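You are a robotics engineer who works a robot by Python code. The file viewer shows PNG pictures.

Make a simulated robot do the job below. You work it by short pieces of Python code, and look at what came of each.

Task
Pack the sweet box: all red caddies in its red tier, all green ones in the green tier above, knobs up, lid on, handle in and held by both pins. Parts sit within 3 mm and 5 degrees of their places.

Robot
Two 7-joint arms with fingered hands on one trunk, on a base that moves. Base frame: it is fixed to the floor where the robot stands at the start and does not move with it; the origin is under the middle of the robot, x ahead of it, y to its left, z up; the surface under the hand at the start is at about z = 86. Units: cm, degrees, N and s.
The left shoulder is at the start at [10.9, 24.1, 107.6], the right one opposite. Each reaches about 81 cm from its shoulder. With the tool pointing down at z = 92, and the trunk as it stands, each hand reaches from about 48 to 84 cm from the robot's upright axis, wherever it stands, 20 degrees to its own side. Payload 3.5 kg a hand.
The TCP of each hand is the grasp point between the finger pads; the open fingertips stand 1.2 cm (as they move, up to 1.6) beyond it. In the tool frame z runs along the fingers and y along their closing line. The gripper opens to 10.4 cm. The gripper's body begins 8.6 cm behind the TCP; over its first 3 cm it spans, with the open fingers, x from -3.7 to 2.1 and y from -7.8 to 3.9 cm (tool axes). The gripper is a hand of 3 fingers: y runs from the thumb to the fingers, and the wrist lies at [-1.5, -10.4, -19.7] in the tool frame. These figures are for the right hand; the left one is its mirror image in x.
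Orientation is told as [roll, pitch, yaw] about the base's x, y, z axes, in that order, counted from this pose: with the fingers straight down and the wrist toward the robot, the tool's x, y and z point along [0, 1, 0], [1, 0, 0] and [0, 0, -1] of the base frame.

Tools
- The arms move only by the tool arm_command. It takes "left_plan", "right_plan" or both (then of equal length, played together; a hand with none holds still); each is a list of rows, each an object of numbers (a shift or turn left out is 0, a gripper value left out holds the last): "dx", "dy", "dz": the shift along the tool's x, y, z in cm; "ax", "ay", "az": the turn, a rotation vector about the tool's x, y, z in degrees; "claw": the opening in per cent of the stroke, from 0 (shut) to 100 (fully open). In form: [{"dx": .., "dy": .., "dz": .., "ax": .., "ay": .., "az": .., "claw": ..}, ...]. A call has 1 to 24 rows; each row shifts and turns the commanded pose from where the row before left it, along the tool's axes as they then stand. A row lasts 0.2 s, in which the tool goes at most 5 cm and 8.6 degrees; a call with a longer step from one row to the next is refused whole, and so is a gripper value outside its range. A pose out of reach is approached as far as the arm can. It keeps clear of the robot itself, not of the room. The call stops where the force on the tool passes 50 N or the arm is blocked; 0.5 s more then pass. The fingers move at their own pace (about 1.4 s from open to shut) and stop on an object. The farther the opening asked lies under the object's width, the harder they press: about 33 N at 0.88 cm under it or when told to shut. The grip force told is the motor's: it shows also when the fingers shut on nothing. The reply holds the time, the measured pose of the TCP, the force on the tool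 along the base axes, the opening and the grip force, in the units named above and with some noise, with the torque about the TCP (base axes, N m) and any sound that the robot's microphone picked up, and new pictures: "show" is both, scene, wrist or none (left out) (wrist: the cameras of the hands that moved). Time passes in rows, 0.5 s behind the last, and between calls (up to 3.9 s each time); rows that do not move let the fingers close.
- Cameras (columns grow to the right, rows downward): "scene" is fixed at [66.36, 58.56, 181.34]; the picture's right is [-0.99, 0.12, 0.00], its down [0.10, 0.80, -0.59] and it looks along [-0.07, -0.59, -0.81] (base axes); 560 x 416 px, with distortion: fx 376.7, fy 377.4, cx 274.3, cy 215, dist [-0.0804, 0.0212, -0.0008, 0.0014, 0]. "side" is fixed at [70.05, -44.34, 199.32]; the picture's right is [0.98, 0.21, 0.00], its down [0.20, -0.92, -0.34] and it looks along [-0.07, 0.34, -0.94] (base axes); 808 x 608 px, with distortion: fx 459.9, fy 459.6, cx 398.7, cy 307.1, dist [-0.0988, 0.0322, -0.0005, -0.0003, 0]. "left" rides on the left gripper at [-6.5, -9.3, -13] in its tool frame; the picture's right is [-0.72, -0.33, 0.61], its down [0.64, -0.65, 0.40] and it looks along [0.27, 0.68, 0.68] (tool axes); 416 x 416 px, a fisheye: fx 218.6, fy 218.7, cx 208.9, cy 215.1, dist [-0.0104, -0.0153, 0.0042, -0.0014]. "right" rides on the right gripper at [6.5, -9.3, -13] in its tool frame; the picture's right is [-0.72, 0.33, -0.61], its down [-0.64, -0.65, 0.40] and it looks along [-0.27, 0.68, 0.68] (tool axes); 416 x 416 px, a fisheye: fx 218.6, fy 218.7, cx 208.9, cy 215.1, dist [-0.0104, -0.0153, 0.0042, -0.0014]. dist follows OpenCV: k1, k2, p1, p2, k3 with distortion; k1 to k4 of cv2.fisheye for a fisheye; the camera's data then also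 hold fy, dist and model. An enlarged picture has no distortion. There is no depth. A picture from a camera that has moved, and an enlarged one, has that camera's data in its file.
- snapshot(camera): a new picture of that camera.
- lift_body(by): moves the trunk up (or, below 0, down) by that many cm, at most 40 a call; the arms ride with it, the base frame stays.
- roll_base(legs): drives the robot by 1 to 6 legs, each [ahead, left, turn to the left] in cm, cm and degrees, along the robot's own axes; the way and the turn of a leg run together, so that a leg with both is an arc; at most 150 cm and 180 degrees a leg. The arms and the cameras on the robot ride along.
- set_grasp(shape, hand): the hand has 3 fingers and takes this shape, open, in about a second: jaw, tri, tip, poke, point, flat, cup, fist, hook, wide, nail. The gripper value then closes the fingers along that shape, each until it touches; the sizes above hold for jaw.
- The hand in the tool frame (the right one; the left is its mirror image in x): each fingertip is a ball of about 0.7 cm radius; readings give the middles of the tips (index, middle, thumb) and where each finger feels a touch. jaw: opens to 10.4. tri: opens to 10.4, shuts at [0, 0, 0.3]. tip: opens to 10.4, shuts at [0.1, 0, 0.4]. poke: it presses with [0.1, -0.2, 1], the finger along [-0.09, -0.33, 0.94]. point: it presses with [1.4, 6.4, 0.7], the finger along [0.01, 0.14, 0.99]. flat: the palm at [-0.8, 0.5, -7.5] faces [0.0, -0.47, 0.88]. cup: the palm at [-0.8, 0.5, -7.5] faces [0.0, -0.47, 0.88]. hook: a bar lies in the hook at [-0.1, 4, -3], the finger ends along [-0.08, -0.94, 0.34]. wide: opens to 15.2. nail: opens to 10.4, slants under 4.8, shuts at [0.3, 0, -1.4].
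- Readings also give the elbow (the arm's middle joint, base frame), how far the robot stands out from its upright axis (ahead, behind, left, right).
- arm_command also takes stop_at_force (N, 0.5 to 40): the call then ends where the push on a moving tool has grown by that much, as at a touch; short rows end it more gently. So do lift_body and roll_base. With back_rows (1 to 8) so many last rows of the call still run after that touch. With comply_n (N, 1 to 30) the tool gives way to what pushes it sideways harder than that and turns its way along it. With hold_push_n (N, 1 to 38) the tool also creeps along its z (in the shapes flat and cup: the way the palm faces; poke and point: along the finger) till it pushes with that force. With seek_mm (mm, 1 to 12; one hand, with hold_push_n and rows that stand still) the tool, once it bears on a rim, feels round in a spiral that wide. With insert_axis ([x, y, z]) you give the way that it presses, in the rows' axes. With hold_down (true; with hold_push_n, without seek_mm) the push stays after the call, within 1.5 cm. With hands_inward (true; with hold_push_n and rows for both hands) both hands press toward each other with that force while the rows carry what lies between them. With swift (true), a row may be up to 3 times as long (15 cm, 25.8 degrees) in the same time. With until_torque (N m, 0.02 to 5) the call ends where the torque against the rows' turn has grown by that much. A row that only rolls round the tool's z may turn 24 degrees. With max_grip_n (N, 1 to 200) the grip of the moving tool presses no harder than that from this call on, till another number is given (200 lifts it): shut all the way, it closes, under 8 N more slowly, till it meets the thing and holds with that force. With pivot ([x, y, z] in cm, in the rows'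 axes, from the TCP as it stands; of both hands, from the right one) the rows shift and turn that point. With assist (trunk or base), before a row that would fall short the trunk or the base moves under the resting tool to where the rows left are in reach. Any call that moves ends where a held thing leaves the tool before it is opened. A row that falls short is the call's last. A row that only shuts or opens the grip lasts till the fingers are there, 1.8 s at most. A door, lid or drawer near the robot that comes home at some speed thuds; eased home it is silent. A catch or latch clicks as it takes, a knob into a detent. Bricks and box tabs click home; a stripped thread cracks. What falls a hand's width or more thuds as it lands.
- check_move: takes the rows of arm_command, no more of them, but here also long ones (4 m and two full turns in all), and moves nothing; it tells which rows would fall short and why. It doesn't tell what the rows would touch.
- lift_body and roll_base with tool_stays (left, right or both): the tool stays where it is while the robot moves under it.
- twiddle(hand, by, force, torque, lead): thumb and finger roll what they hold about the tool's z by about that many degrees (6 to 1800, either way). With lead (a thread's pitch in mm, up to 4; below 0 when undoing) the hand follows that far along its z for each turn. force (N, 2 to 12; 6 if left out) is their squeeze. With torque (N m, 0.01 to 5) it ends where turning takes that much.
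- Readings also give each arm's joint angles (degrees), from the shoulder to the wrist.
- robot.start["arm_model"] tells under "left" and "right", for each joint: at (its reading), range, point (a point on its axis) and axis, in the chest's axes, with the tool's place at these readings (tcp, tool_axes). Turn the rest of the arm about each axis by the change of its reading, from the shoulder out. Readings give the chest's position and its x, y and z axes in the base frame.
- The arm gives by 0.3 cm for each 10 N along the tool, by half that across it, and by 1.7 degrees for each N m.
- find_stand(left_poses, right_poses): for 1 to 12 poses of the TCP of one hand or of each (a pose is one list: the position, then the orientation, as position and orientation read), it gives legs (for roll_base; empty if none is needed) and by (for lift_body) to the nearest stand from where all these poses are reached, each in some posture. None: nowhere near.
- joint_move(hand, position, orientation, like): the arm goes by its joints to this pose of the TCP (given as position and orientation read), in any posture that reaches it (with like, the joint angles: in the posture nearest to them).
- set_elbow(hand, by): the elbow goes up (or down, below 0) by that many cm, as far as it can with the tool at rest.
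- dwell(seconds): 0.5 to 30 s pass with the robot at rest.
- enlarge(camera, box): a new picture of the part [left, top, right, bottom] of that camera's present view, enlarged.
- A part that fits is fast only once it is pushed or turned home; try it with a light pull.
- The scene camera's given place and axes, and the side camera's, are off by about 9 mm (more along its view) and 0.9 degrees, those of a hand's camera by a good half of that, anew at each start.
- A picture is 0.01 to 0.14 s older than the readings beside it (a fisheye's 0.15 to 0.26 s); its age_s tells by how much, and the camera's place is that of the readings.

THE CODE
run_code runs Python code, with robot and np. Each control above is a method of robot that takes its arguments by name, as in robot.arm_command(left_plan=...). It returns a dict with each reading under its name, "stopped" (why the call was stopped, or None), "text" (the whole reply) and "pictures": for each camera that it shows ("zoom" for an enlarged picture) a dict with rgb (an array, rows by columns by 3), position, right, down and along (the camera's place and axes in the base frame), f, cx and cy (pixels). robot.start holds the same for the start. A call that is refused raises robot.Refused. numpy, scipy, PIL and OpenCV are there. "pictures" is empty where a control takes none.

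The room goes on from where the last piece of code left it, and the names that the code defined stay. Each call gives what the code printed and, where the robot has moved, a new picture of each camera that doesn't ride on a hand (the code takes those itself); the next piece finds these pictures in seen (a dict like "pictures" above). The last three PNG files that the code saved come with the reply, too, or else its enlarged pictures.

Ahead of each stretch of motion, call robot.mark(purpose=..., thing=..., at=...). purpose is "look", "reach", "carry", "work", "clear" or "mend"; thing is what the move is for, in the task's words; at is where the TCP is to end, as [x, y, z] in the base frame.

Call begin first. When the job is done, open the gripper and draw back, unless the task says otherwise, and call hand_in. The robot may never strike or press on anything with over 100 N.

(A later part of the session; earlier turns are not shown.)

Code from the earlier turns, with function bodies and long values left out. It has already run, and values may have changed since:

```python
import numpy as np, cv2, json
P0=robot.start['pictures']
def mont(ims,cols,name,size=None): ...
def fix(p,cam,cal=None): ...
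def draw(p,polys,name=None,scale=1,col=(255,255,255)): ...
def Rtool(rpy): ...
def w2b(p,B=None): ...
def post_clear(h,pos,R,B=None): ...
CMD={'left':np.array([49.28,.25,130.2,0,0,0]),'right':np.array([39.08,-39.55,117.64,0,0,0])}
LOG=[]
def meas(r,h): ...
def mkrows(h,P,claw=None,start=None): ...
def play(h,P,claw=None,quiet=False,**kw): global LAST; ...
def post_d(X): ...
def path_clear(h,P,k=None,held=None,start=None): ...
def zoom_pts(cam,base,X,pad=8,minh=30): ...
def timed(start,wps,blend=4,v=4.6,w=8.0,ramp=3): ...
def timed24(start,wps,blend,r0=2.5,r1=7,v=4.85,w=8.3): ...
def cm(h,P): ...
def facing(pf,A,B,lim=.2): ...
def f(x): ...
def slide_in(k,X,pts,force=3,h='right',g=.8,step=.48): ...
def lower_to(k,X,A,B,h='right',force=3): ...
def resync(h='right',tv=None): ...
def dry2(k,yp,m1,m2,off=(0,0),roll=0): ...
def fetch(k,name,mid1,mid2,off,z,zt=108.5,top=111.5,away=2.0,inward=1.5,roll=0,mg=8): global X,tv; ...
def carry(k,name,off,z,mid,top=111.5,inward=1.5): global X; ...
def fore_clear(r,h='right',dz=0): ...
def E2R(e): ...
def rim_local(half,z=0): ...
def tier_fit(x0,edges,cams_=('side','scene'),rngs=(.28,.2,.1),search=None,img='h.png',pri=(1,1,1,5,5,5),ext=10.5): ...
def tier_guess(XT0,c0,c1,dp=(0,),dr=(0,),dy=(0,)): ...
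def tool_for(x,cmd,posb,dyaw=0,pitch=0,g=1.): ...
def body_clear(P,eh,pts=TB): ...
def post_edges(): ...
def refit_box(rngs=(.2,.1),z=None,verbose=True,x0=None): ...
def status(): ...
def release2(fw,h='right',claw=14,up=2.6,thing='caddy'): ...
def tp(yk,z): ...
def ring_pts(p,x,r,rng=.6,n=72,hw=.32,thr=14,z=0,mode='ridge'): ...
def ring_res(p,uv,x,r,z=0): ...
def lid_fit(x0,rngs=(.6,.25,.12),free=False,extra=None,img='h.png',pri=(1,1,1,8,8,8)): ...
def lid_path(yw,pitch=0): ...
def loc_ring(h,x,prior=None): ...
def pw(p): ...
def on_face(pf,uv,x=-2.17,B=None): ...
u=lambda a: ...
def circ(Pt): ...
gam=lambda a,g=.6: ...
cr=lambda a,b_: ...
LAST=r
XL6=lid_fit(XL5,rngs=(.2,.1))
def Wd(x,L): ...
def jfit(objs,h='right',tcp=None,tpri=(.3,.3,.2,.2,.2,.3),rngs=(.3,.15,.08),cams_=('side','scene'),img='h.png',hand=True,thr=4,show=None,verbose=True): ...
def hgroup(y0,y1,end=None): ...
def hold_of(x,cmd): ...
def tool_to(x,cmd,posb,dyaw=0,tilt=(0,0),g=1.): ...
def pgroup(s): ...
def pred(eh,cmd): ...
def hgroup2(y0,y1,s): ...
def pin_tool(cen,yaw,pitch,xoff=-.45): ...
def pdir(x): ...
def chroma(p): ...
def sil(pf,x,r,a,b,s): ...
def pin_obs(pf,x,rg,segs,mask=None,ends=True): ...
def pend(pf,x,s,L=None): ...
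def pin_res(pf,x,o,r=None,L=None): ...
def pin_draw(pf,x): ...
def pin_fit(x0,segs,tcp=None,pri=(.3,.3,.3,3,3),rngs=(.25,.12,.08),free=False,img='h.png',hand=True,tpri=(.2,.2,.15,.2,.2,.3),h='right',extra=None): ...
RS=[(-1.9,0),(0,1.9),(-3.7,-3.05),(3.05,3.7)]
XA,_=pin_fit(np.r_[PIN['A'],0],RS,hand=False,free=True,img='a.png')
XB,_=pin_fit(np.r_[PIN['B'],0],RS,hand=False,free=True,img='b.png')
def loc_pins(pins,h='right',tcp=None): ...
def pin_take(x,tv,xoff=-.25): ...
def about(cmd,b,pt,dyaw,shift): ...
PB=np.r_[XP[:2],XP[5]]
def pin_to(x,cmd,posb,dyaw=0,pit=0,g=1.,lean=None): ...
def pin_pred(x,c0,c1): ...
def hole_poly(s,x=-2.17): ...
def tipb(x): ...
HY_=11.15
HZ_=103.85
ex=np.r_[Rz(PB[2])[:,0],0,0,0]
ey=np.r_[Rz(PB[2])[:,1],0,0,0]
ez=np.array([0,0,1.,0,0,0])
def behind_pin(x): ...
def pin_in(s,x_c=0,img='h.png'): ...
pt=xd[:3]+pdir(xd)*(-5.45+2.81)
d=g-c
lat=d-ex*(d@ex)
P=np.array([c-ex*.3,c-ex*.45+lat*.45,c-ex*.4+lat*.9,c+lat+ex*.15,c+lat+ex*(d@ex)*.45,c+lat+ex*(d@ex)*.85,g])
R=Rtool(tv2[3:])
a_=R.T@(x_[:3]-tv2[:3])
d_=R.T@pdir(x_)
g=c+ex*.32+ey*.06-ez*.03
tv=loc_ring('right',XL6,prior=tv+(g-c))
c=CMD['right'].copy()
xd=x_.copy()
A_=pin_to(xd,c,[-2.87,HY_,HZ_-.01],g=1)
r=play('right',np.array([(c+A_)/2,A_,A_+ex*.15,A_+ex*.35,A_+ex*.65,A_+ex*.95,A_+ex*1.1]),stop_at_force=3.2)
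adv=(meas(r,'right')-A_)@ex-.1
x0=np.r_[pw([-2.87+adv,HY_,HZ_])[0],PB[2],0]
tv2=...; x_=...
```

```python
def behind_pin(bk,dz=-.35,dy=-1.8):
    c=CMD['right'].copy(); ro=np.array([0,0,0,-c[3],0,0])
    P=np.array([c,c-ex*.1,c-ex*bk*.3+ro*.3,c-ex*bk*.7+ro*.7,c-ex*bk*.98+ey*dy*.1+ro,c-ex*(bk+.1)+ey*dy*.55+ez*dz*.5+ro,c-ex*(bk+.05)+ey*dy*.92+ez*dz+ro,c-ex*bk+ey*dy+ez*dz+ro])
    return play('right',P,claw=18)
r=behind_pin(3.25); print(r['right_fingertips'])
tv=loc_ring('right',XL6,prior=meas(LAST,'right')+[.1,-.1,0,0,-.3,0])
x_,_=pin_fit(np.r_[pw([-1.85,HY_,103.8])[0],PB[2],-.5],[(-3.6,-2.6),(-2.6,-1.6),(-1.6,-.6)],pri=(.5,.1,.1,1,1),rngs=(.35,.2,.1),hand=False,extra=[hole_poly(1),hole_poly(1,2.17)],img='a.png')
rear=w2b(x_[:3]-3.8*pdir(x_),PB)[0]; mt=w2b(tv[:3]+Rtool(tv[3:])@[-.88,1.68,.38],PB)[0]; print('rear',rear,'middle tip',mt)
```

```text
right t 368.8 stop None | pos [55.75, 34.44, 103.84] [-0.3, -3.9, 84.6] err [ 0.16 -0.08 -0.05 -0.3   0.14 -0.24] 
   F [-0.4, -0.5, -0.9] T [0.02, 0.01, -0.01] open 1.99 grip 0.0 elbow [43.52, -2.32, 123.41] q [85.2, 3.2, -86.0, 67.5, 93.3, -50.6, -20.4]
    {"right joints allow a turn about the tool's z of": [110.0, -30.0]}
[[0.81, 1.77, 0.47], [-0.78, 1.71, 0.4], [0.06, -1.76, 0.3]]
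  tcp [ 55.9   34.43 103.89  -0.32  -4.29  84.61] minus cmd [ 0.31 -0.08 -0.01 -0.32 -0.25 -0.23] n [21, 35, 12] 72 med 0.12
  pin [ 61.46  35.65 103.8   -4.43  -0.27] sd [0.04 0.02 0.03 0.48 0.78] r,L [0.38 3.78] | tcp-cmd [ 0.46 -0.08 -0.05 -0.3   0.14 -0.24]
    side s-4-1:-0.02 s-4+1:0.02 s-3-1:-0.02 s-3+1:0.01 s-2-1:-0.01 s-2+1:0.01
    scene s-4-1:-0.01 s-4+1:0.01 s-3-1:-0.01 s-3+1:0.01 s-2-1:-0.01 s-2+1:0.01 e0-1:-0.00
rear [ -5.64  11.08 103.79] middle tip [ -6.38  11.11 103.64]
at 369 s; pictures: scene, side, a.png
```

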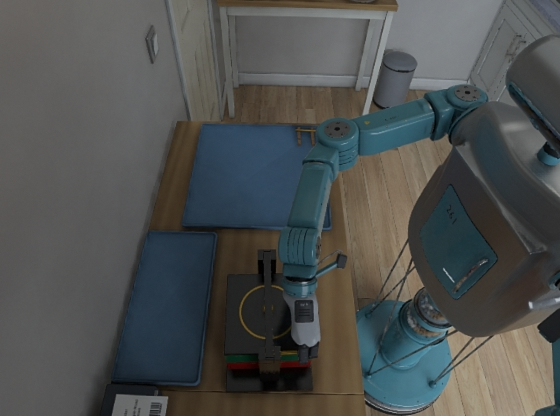

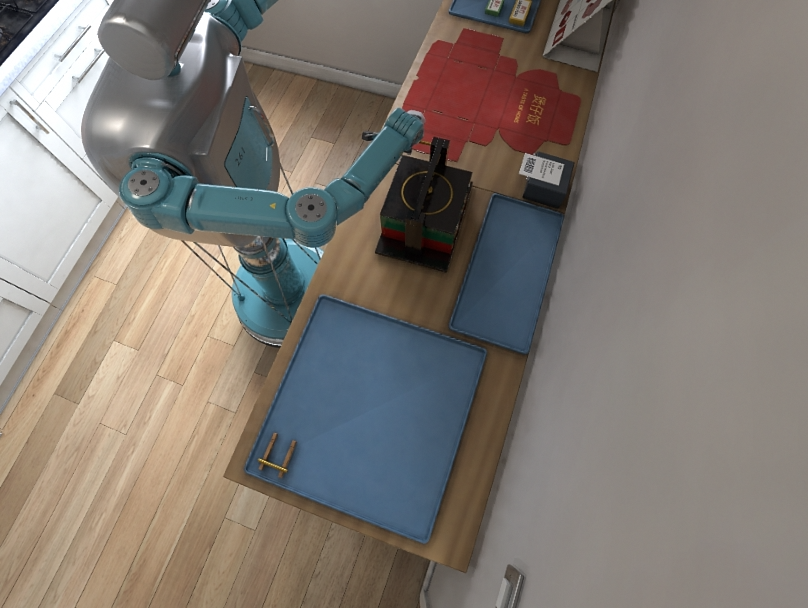

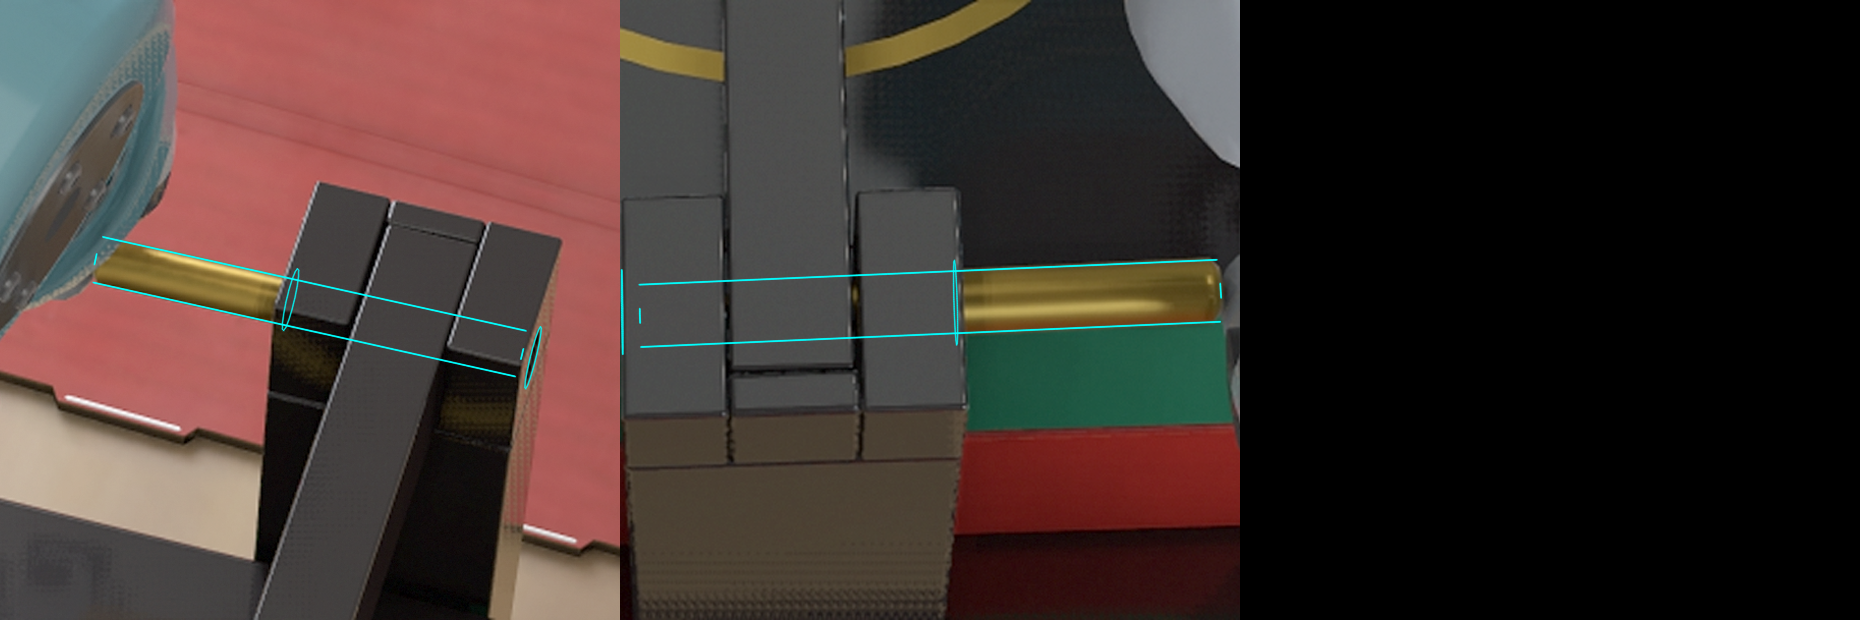

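```python
import inspect
c=CMD['right'].copy()
P=np.array([c]+[c+ex*d+ez*min(.1,d*.3) for d in (.3,.7,1.1,1.45,1.7)])
robot.mark(purpose='work',thing='pin',at=P[-1][:3].tolist())
r=play('right',P,claw=18,stop_at_force=5)
print(r.get('right_touch'))
x=pin_in(1,-.2)
```

```text
right t 370.4 stop None | pos [57.27, 34.27, 104.0] [-0.2, -3.9, 84.6] err [-0.01 -0.09  0.01 -0.2   0.14 -0.24] 
   F [-0.6, 0.0, 0.5] T [0.04, 0.0, -0.02] open 1.99 grip 0.0 elbow [43.09, -1.29, 123.23] q [84.7, 1.7, -84.4, 61.9, 95.3, -52.1, -25.4]
    {"right joints allow a turn about the tool's z of": [110.0, -30.0]}
None
  pin [ 63.06  35.46 103.79  -4.37  -0.  ] sd [0.03 0.01 0.02 0.19 0.37] r,L [0.38 3.78] | tcp-cmd [ 0.29 -0.09  0.01 -0.2   0.14 -0.24]
    side s-4-1:-0.01 s-4+1:0.03 s2-1:-0.02 s2+1:0.01 e0+1:-0.01
    scene s-4-1:-0.01 s-4+1:0.01 s2-1:-0.01 s2+1:0.01 e0-1:0.00 e0+1:0.02
centre [[ -0.23  11.1  103.79]]
at 370 s; pictures: scene, side, h.png
```

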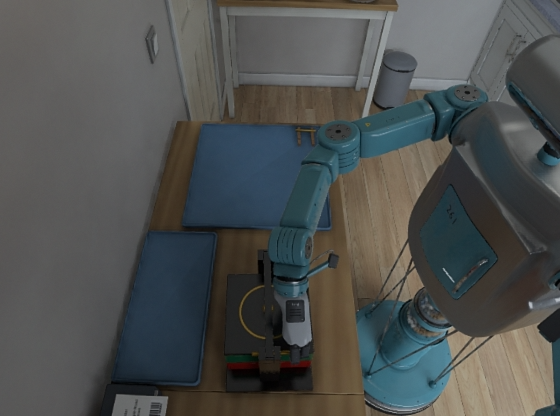

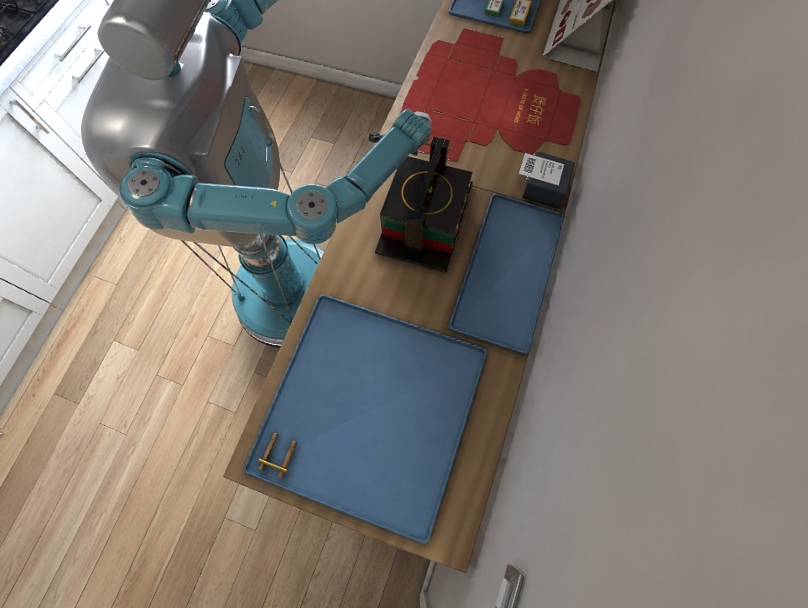

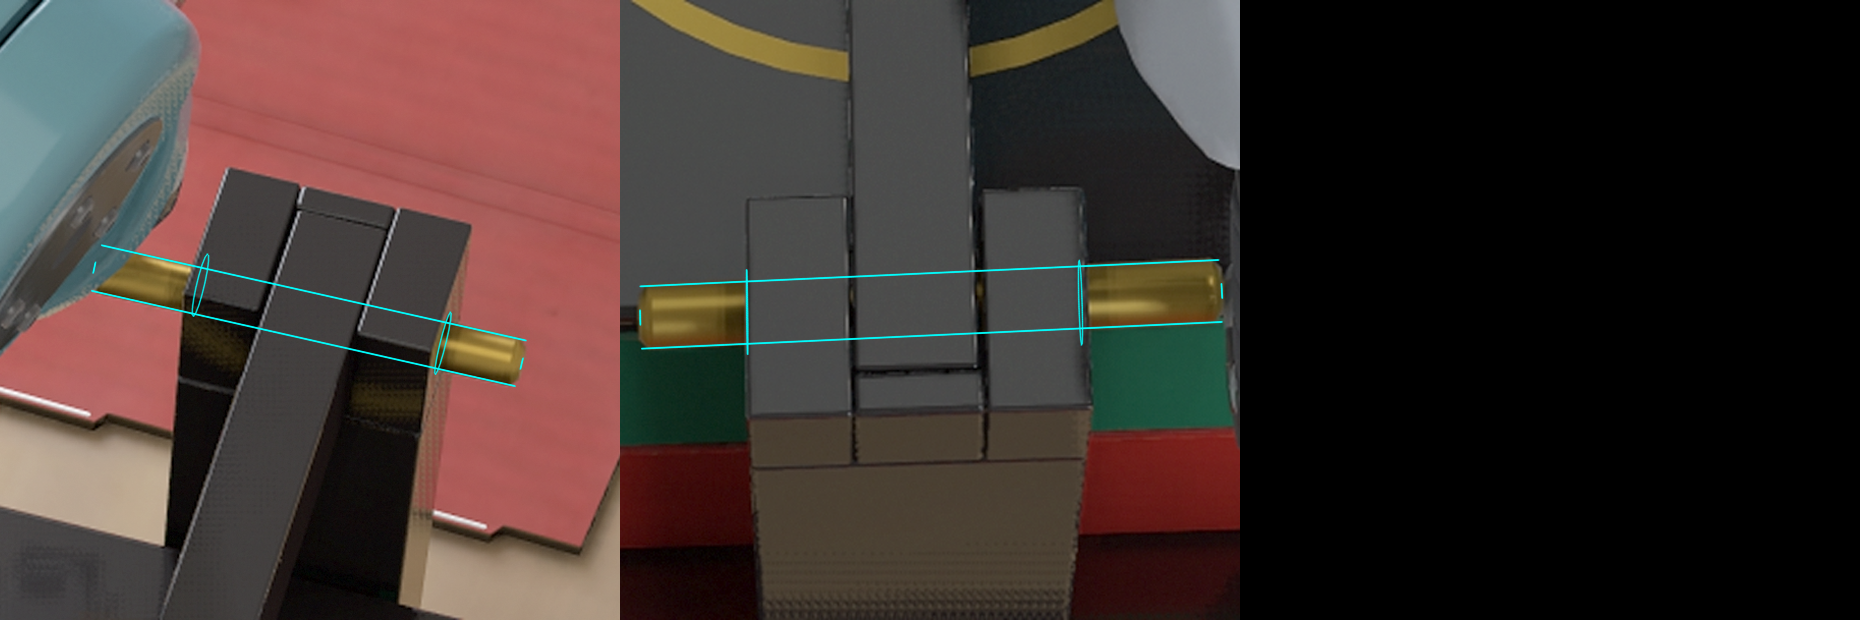

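```python
c=CMD['right'].copy()
P=np.array([c,c+ex*.2])
robot.mark(purpose='work',thing='pin',at=P[-1][:3].tolist())
r=play('right',P,claw=18,stop_at_force=5)
x=pin_in(1,0)
c=CMD['right'].copy()
for pitch in (12,14,16,18):
    g=pin_tool(XB[:3],XB[3],pitch,xoff=-.25)
    wps=[c+[-2,-1,2.5,0,0,0],np.r_[54,26,109,0,0,85],np.r_[53,-3,108,0,5,84],np.r_[45,-32,100,0,pitch-2,82],g+[0,0,7,0,0,0],g+[0,0,2.6,0,0,0]]
    P=timed24(c,wps,3)
    print(pitch,g,len(P),cm('right',np.array([c,g+[0,0,20,0,0,0],g])))
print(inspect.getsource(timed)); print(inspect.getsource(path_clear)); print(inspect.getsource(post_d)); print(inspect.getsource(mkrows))
for l in LOG[-40:]: print(l)
```

```text
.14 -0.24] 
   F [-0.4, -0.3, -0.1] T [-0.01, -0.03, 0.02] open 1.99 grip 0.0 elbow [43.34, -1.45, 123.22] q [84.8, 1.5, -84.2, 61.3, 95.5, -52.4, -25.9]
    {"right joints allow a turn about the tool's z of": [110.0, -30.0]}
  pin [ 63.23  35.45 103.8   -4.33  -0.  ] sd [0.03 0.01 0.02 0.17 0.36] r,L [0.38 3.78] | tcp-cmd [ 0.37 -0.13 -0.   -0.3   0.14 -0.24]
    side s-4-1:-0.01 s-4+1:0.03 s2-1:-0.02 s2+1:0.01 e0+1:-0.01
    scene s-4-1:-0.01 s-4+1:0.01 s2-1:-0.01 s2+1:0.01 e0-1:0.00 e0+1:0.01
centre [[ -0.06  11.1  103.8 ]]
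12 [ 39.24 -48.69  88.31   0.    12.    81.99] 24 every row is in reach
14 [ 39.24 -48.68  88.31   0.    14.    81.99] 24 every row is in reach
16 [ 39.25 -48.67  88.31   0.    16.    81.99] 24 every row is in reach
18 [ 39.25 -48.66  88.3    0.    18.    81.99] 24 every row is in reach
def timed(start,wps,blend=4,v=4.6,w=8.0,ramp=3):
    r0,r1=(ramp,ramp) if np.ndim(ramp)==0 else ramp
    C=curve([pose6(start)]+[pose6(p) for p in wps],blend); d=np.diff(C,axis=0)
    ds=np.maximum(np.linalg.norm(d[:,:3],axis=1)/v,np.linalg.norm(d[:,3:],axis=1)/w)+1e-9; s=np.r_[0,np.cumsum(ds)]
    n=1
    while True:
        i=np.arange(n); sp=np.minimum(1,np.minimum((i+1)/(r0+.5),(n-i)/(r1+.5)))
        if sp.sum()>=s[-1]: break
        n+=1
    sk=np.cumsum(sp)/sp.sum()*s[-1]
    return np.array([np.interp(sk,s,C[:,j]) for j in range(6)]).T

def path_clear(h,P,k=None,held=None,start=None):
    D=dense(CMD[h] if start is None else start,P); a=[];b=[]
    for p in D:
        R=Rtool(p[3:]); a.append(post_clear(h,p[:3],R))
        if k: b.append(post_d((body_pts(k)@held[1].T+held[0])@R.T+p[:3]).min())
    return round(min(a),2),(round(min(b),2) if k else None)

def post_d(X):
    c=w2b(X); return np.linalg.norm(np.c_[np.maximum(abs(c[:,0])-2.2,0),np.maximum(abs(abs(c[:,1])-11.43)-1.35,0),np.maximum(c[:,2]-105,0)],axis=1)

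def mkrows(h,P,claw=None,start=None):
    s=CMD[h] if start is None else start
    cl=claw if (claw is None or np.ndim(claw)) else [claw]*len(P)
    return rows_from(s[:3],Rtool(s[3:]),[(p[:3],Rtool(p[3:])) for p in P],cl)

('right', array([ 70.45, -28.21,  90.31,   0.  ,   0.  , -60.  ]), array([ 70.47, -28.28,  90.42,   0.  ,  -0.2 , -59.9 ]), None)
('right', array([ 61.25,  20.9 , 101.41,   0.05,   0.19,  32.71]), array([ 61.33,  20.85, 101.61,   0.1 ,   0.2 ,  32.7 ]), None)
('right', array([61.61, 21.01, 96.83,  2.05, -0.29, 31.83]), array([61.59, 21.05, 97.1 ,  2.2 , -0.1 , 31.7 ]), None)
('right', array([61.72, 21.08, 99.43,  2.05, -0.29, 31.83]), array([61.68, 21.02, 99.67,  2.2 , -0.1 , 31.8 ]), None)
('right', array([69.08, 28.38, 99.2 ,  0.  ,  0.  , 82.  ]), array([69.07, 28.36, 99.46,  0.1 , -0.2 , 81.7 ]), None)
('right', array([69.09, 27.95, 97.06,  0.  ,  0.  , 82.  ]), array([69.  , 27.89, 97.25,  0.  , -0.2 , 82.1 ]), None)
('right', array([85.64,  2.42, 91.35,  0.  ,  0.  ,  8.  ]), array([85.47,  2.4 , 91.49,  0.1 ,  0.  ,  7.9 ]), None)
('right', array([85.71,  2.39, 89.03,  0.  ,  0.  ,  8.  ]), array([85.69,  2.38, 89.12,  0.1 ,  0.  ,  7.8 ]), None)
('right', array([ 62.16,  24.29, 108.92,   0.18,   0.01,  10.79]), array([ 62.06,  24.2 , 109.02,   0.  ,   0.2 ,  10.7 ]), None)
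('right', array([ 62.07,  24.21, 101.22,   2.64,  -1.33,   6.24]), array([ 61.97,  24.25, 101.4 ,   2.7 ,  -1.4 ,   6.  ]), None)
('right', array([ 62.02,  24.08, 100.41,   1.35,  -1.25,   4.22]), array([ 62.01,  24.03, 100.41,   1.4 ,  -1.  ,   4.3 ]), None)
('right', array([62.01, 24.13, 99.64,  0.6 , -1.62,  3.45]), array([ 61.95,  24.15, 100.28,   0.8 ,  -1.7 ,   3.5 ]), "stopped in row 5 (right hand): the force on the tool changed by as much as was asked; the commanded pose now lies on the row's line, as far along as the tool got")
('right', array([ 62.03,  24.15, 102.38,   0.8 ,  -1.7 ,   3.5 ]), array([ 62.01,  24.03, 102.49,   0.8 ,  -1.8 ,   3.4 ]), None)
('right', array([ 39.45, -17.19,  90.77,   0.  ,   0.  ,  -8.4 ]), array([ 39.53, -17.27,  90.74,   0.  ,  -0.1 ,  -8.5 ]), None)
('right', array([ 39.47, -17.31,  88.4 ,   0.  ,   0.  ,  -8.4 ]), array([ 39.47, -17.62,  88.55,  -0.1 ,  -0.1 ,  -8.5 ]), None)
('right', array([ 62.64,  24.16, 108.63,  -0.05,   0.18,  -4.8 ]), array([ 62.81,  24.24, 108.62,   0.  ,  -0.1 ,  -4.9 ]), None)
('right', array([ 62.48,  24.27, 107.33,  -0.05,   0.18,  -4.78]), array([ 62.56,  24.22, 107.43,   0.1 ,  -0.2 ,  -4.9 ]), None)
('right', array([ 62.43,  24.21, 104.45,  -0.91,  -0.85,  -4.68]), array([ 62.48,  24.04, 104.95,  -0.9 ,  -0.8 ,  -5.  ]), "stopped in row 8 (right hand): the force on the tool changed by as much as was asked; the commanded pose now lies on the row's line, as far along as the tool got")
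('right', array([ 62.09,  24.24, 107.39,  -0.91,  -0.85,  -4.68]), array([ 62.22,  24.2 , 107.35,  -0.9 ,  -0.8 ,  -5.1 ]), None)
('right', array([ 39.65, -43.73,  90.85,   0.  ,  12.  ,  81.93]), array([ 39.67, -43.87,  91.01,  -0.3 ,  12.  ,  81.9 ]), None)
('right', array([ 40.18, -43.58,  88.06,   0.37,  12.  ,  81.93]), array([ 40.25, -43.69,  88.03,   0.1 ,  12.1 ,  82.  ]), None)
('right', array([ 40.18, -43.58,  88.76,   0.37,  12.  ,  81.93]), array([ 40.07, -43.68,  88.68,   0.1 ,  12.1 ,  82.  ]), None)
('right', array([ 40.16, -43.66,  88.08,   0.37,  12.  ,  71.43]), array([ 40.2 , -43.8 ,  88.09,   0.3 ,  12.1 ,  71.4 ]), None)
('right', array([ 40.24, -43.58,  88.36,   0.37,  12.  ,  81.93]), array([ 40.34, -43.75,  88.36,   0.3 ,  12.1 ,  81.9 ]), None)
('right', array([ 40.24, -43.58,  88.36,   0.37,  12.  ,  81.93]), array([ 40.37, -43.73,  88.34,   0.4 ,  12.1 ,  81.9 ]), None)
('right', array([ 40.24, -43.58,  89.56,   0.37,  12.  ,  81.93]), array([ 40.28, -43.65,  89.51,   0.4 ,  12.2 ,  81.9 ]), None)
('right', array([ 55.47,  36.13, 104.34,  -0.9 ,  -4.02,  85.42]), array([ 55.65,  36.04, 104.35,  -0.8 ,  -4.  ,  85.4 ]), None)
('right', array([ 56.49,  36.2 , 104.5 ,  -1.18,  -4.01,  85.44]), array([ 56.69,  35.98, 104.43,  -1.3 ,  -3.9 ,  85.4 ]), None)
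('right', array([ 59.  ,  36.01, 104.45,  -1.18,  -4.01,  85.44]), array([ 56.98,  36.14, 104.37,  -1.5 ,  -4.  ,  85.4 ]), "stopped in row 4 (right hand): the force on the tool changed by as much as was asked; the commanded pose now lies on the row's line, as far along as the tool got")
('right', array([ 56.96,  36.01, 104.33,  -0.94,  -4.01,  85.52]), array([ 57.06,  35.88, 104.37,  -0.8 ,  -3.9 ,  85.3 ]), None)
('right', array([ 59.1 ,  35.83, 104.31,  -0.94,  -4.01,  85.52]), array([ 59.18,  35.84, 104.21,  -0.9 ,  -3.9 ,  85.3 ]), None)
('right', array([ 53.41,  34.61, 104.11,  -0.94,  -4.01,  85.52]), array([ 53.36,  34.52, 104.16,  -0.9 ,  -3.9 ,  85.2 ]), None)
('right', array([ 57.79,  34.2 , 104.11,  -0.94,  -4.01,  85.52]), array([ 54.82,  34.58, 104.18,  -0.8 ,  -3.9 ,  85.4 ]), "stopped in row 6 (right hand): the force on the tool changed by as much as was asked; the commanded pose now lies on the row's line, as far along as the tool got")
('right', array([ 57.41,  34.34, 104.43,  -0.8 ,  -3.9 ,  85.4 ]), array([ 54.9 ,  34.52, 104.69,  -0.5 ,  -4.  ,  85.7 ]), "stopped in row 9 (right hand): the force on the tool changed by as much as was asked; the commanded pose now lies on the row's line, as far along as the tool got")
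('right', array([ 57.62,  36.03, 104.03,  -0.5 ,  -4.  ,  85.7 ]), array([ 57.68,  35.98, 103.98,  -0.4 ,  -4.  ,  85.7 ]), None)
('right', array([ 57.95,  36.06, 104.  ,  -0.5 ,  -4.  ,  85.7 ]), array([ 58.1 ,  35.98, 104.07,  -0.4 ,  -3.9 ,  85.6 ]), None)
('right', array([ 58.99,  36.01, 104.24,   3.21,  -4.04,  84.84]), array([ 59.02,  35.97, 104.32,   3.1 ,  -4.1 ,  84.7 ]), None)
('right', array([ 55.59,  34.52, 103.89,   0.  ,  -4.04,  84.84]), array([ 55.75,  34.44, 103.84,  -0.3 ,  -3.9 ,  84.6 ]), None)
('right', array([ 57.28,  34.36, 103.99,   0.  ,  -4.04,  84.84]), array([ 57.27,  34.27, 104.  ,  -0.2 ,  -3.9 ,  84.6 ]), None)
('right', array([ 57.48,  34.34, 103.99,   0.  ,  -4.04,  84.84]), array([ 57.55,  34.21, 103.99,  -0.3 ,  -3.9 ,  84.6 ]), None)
at 371 s; pictures: scene, side, h.png
```

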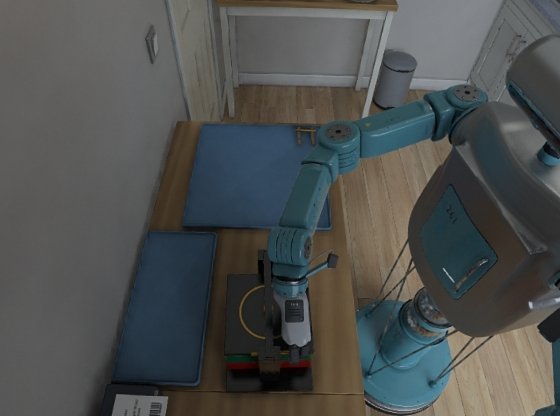

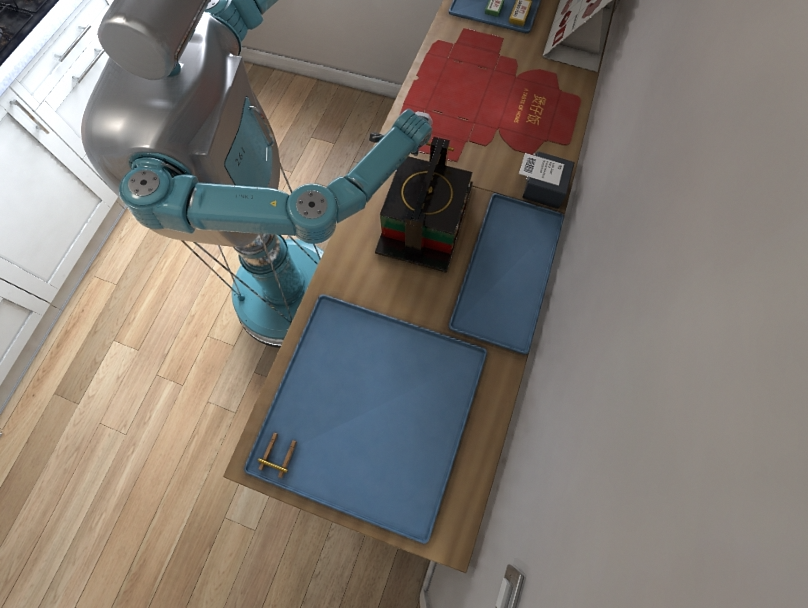

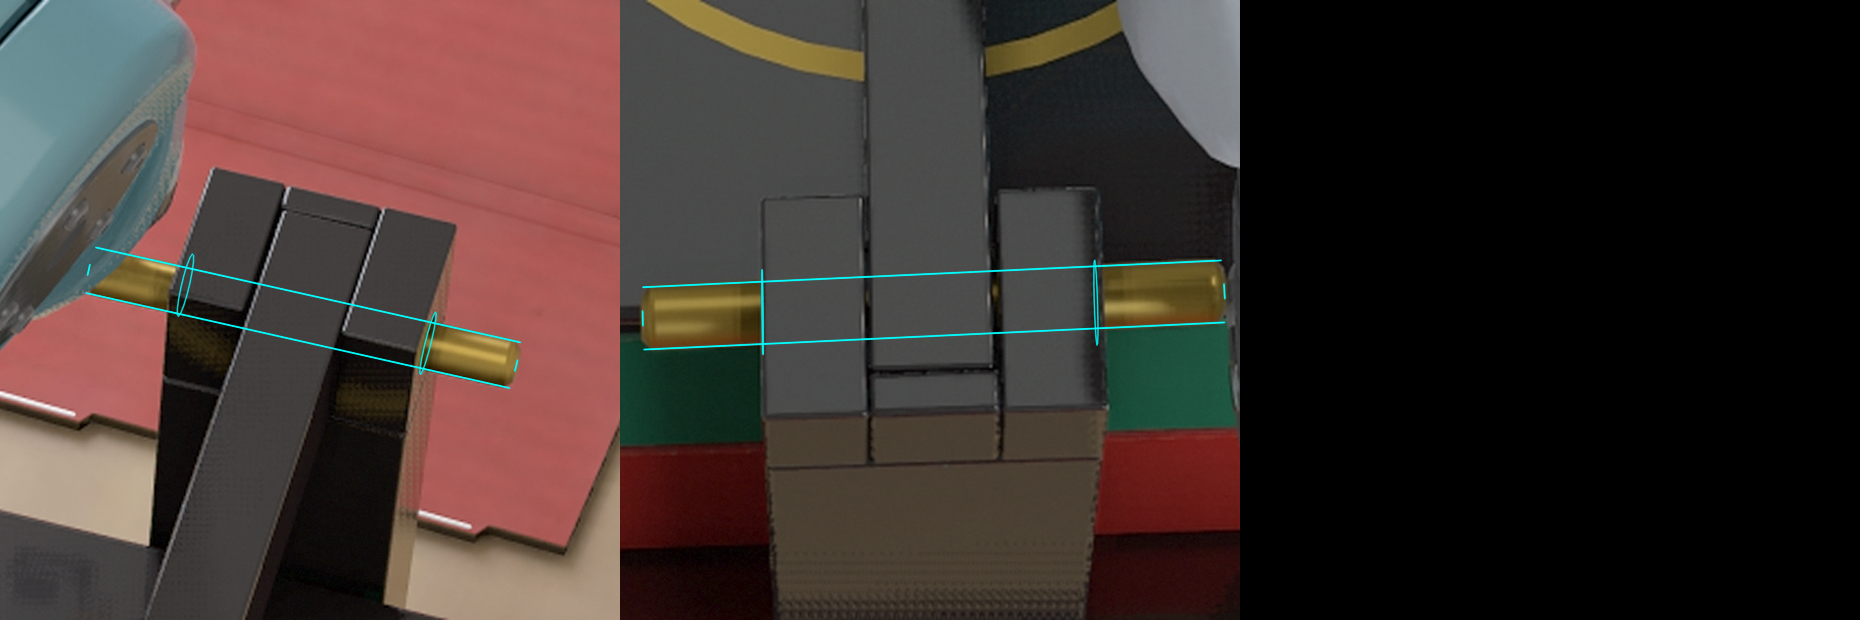

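```python
c=CMD['right'].copy()
print('XB',XB, 'XA' in globals() and XA)
for pitch in (12,14,16):
    g=pin_tool(XB[:3],XB[3],pitch,xoff=-.25)+[.22,.16,.03,0,0,0]
    wps=[c+[-2.2,-.3,1.5,0,0,0],np.r_[53.5,24,107.5,0,-2,85],np.r_[52,-3,107,0,5,84],np.r_[44,-36,100,0,pitch-2,82],g+[0,0,7,0,0,0],g+[0,0,2.6,0,0,0]]
    P=timed24(c,wps,3)
    print(pitch,len(P),cm('right',P),'|',cm('right',np.vstack([P[1:],g])),path_clear('right',P))
print(P.round(1))
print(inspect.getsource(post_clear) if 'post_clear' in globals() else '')
```

```text
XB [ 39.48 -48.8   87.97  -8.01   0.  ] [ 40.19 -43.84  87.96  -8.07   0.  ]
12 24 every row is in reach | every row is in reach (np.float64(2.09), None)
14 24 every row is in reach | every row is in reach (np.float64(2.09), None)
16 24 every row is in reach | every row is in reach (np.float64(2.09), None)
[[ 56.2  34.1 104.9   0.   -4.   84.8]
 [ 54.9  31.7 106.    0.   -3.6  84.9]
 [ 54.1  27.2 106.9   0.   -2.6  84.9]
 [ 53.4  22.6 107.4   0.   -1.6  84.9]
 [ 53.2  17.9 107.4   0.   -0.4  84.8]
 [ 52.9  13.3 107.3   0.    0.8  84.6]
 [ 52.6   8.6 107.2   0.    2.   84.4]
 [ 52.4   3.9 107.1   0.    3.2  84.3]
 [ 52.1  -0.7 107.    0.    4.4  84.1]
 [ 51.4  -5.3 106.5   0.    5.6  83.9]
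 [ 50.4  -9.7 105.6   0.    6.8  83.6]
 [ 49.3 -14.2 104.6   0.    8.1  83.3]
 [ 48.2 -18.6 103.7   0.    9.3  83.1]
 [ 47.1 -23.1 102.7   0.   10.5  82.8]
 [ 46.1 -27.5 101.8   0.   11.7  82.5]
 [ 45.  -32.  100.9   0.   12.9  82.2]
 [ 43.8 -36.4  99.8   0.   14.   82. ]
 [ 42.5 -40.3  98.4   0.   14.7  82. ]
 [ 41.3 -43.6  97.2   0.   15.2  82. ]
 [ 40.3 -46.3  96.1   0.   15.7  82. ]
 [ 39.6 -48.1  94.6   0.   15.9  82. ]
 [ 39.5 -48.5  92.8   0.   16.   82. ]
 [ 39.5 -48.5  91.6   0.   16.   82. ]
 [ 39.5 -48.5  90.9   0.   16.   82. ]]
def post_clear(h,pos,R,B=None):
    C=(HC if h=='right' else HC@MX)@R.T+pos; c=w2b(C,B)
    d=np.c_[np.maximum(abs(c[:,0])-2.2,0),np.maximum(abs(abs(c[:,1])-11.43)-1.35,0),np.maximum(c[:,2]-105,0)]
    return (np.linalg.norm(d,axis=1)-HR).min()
at 371 s; pictures: scene, side
```

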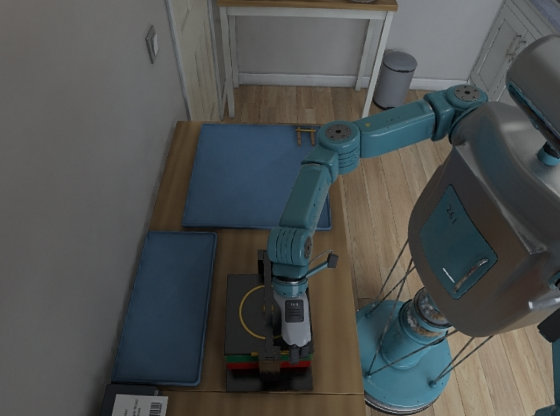

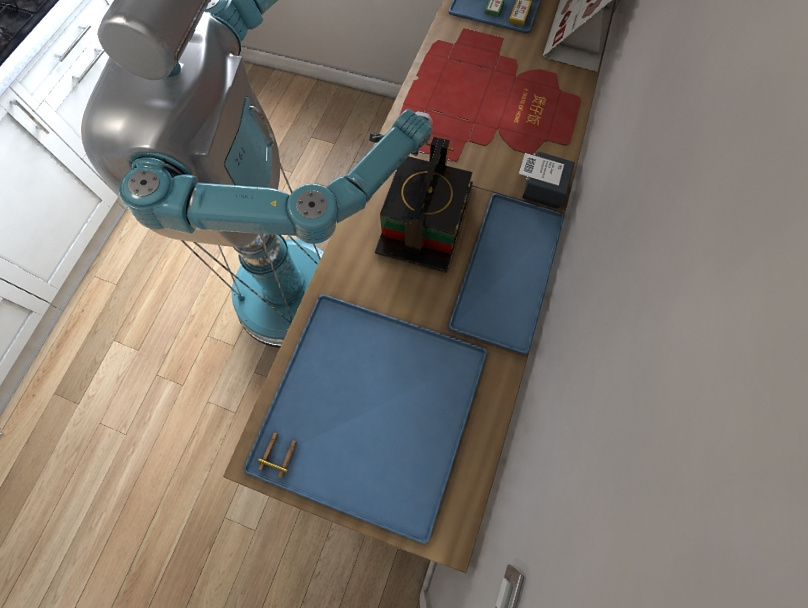

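```python
c=CMD['right'].copy(); pitch=15
g0=pin_tool(XB[:3],XB[3],pitch,xoff=-.25); g=g0+[.22,.16,.03,0,0,0]
wps=[c+[-2.2,-.1,1.3,0,0,0],np.r_[53.5,24,107.5,0,-2,85],np.r_[52,-3,107,0,5,84],np.r_[44,-36,100,0,pitch-2,82],g+[0,0,7,0,0,0],g+[0,0,2.6,0,0,0]]
P=timed24(c,wps,3); print(len(P),cm('right',P))
robot.mark(purpose='reach',thing='second pin',at=g[:3].tolist())
r=play('right',P,claw=18)
xB,tB=pin_fit(XB,RS,img='h.png')
print('g0',g0,'xB',xB,'tcp',tB, 'pin in tool', Rtool(tB[3:]).T@(xB[:3]-tB[:3]))
```

```text
24 every row is in reach
right t 376.3 stop None | pos [39.16, -48.65, 91.1] [-0.4, 15.0, 81.8] err [-0.31 -0.14  0.16 -0.4   0.   -0.19] 
   F [0.1, -0.6, -0.8] T [0.0, 0.03, 0.01] open 1.98 grip 0.0 elbow [22.7, -34.6, 124.13] q [65.5, 81.4, -98.3, 41.0, 135.7, -76.4, -129.9]
    {"right joints allow a turn about the tool's z of": [100.0, -60.0]}
  pin [ 39.44 -48.8   87.91  -7.87  -0.18] sd [0.04 0.03 0.03 0.53 0.49] r,L [0.38 3.78] | tcp-cmd [-0.01 -0.2   0.18 -0.4   0.   -0.19]
    side s0-1:-0.03 s0+1:0.03 s3-1:-0.01 s3+1:0.02 e0+1:-0.03
    scene s0-1:-0.01 s-4-1:-0.00 s-4+1:0.08 s3-1:-0.00 s3+1:0.08 e0-1:-0.07 e0+1:0.00
    right s-2-1:-0.05 s-2+1:0.01 s0+1:0.00
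g0 [ 39.25 -48.67  88.31   0.    15.    81.99] xB [ 39.44 -48.8   87.91  -7.87  -0.18] tcp [ 39.45 -48.72  91.12  -0.4   15.    81.8 ] pin in tool [0.02 0.75 3.12]
at 376 s; pictures: scene, side, h.png
```

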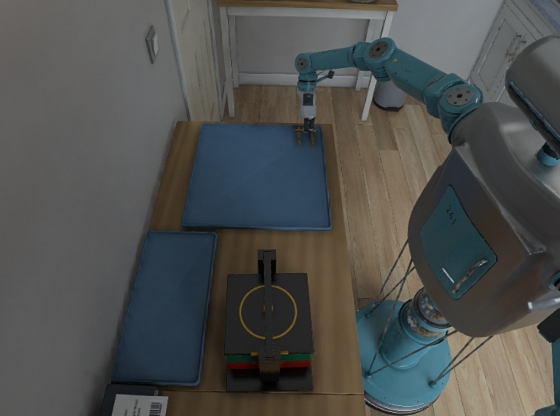

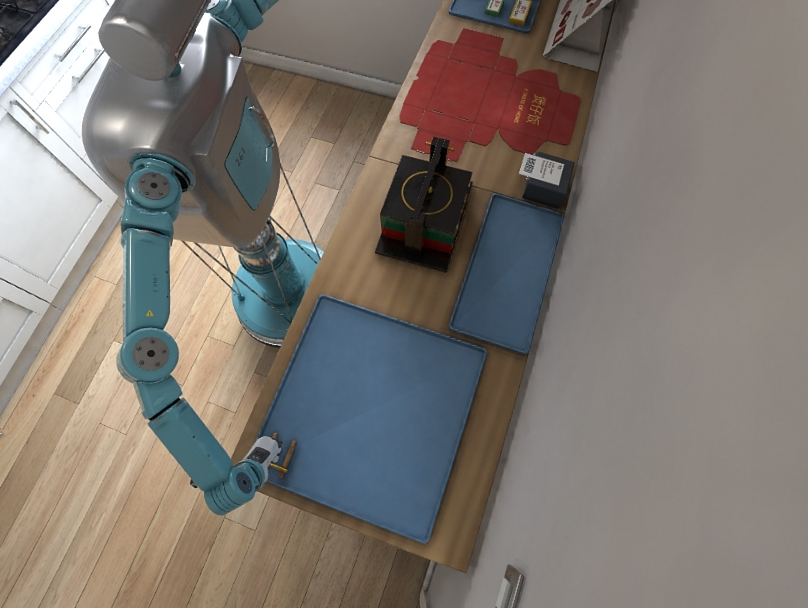

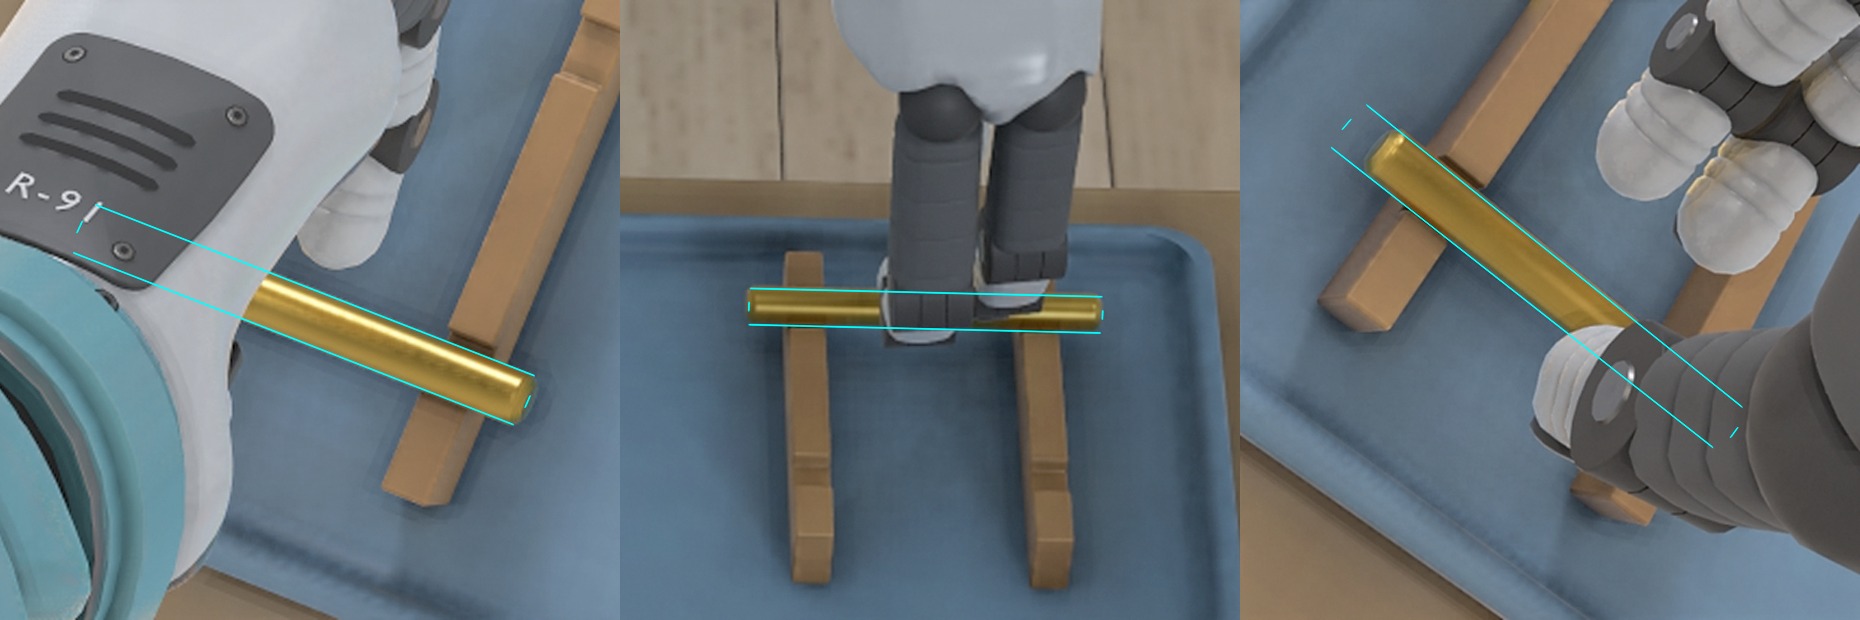

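```python
t0=meas(LAST,'right')+[-.3,0,0,0,0,0]
tB=loc_pins([XB],tcp=t0)
print('target',g0,'hover tcp',tB,'diff',g0-tB)
xB,tB2=pin_fit(XB,RS,tcp=tB,img='h2.png')
```

```text
tcp [ 38.89 -48.67  91.22  -0.4   15.    81.81] minus cmd [-0.57 -0.15  0.29 -0.4   0.   -0.19] sd [0.08 0.1  0.31 0.2  0.2  0.3 ] 
   s-2-1:-0.04 s-2+1:0.03 s-4-1:-0.02 s-4+1:0.01 e0-1:0.00
target [ 39.25 -48.67  88.31   0.    15.    81.99] hover tcp [ 38.89 -48.67  91.22  -0.4   15.    81.81] diff [ 0.35 -0.01 -2.92  0.4  -0.    0.19]
  pin [ 39.44 -48.78  87.93  -8.15   0.03] sd [0.04 0.02 0.03 0.36 0.37] r,L [0.38 3.78] | tcp-cmd [-0.63 -0.16  0.34 -0.4   0.   -0.18]
    side s0-1:-0.02 s0+1:0.04 s3-1:-0.01 s3+1:0.02 e0+1:-0.03
    scene s-4-1:-0.01 s-4+1:0.08 s3-1:-0.01 s3+1:0.07 e0-1:-0.07 e0+1:-0.00
    right s-2-1:-0.04 s-2+1:0.02 s0+1:-0.00 s-4-1:-0.02 s-4+1:0.01 e0-1:-0.00
at 376 s; pictures: h.png, h2.png
```

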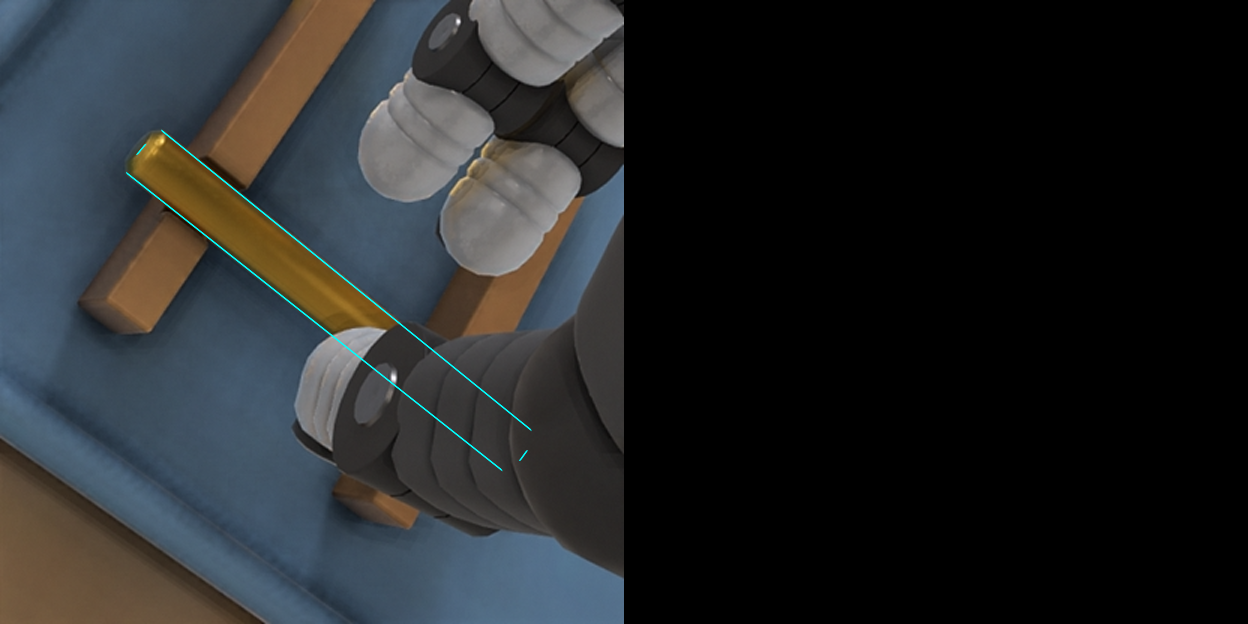

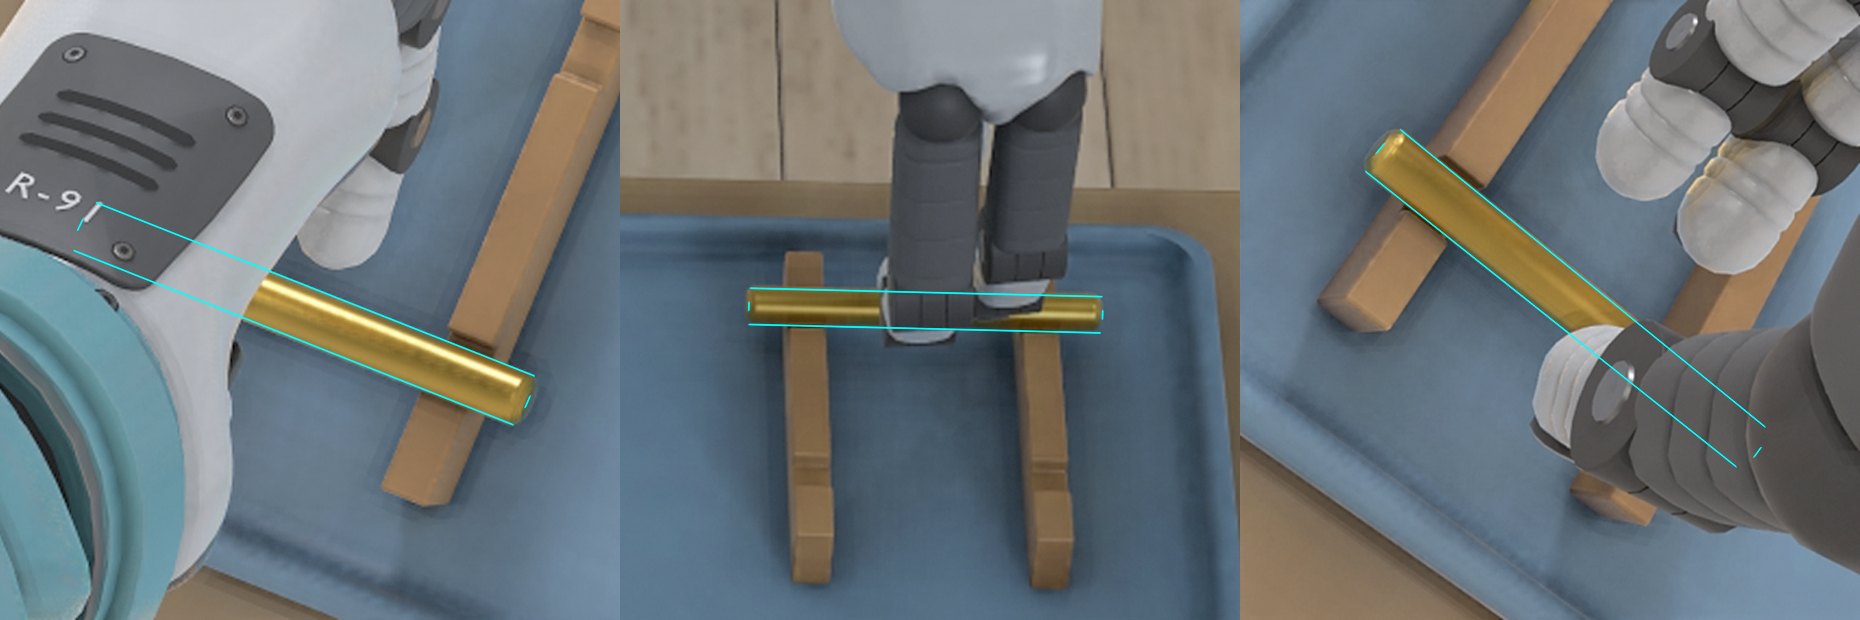

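```python
def tips_view(tcp,name='h.png',pad=6,extra=None):
    R=Rtool(tcp[3:]); T=np.array(LAST['right_fingertips'])@R.T+tcp[:3]; ims=[]
    for c_ in ('side','scene'):
        z=fix(zoom_pts(c_,P0[c_],np.vstack([T+d for d in ([3,0,0],[-3,0,0],[0,0,-3],[0,0,2])]),pad=pad,minh=24),c_)
        pf=dict(z); pf['rgb']=gam(pf['rgb'],.7); t=np.linspace(0,2*np.pi,24)
        L=[]
        for p in T:
            a=p-np.array(pf['position']); a/=np.linalg.norm(a); u=np.cross(a,[0,1,0]); u/=np.linalg.norm(u); v=np.cross(a,u)
            L.append(p+.7*(np.outer(np.cos(t),u)+np.outer(np.sin(t),v)))
        im=draw(pf,L+(extra or []),scale=800/pf['rgb'].shape[0],col=(0,255,255)); ims.append(im[:800,(im.shape[1]-800)//2:][:,:800])
    mont(ims,2,name)
tips_view(np.r_[38.89,-48.67,91.05,-.4,15,81.8])
```

```text
at 376 s; pictures: h.png
```

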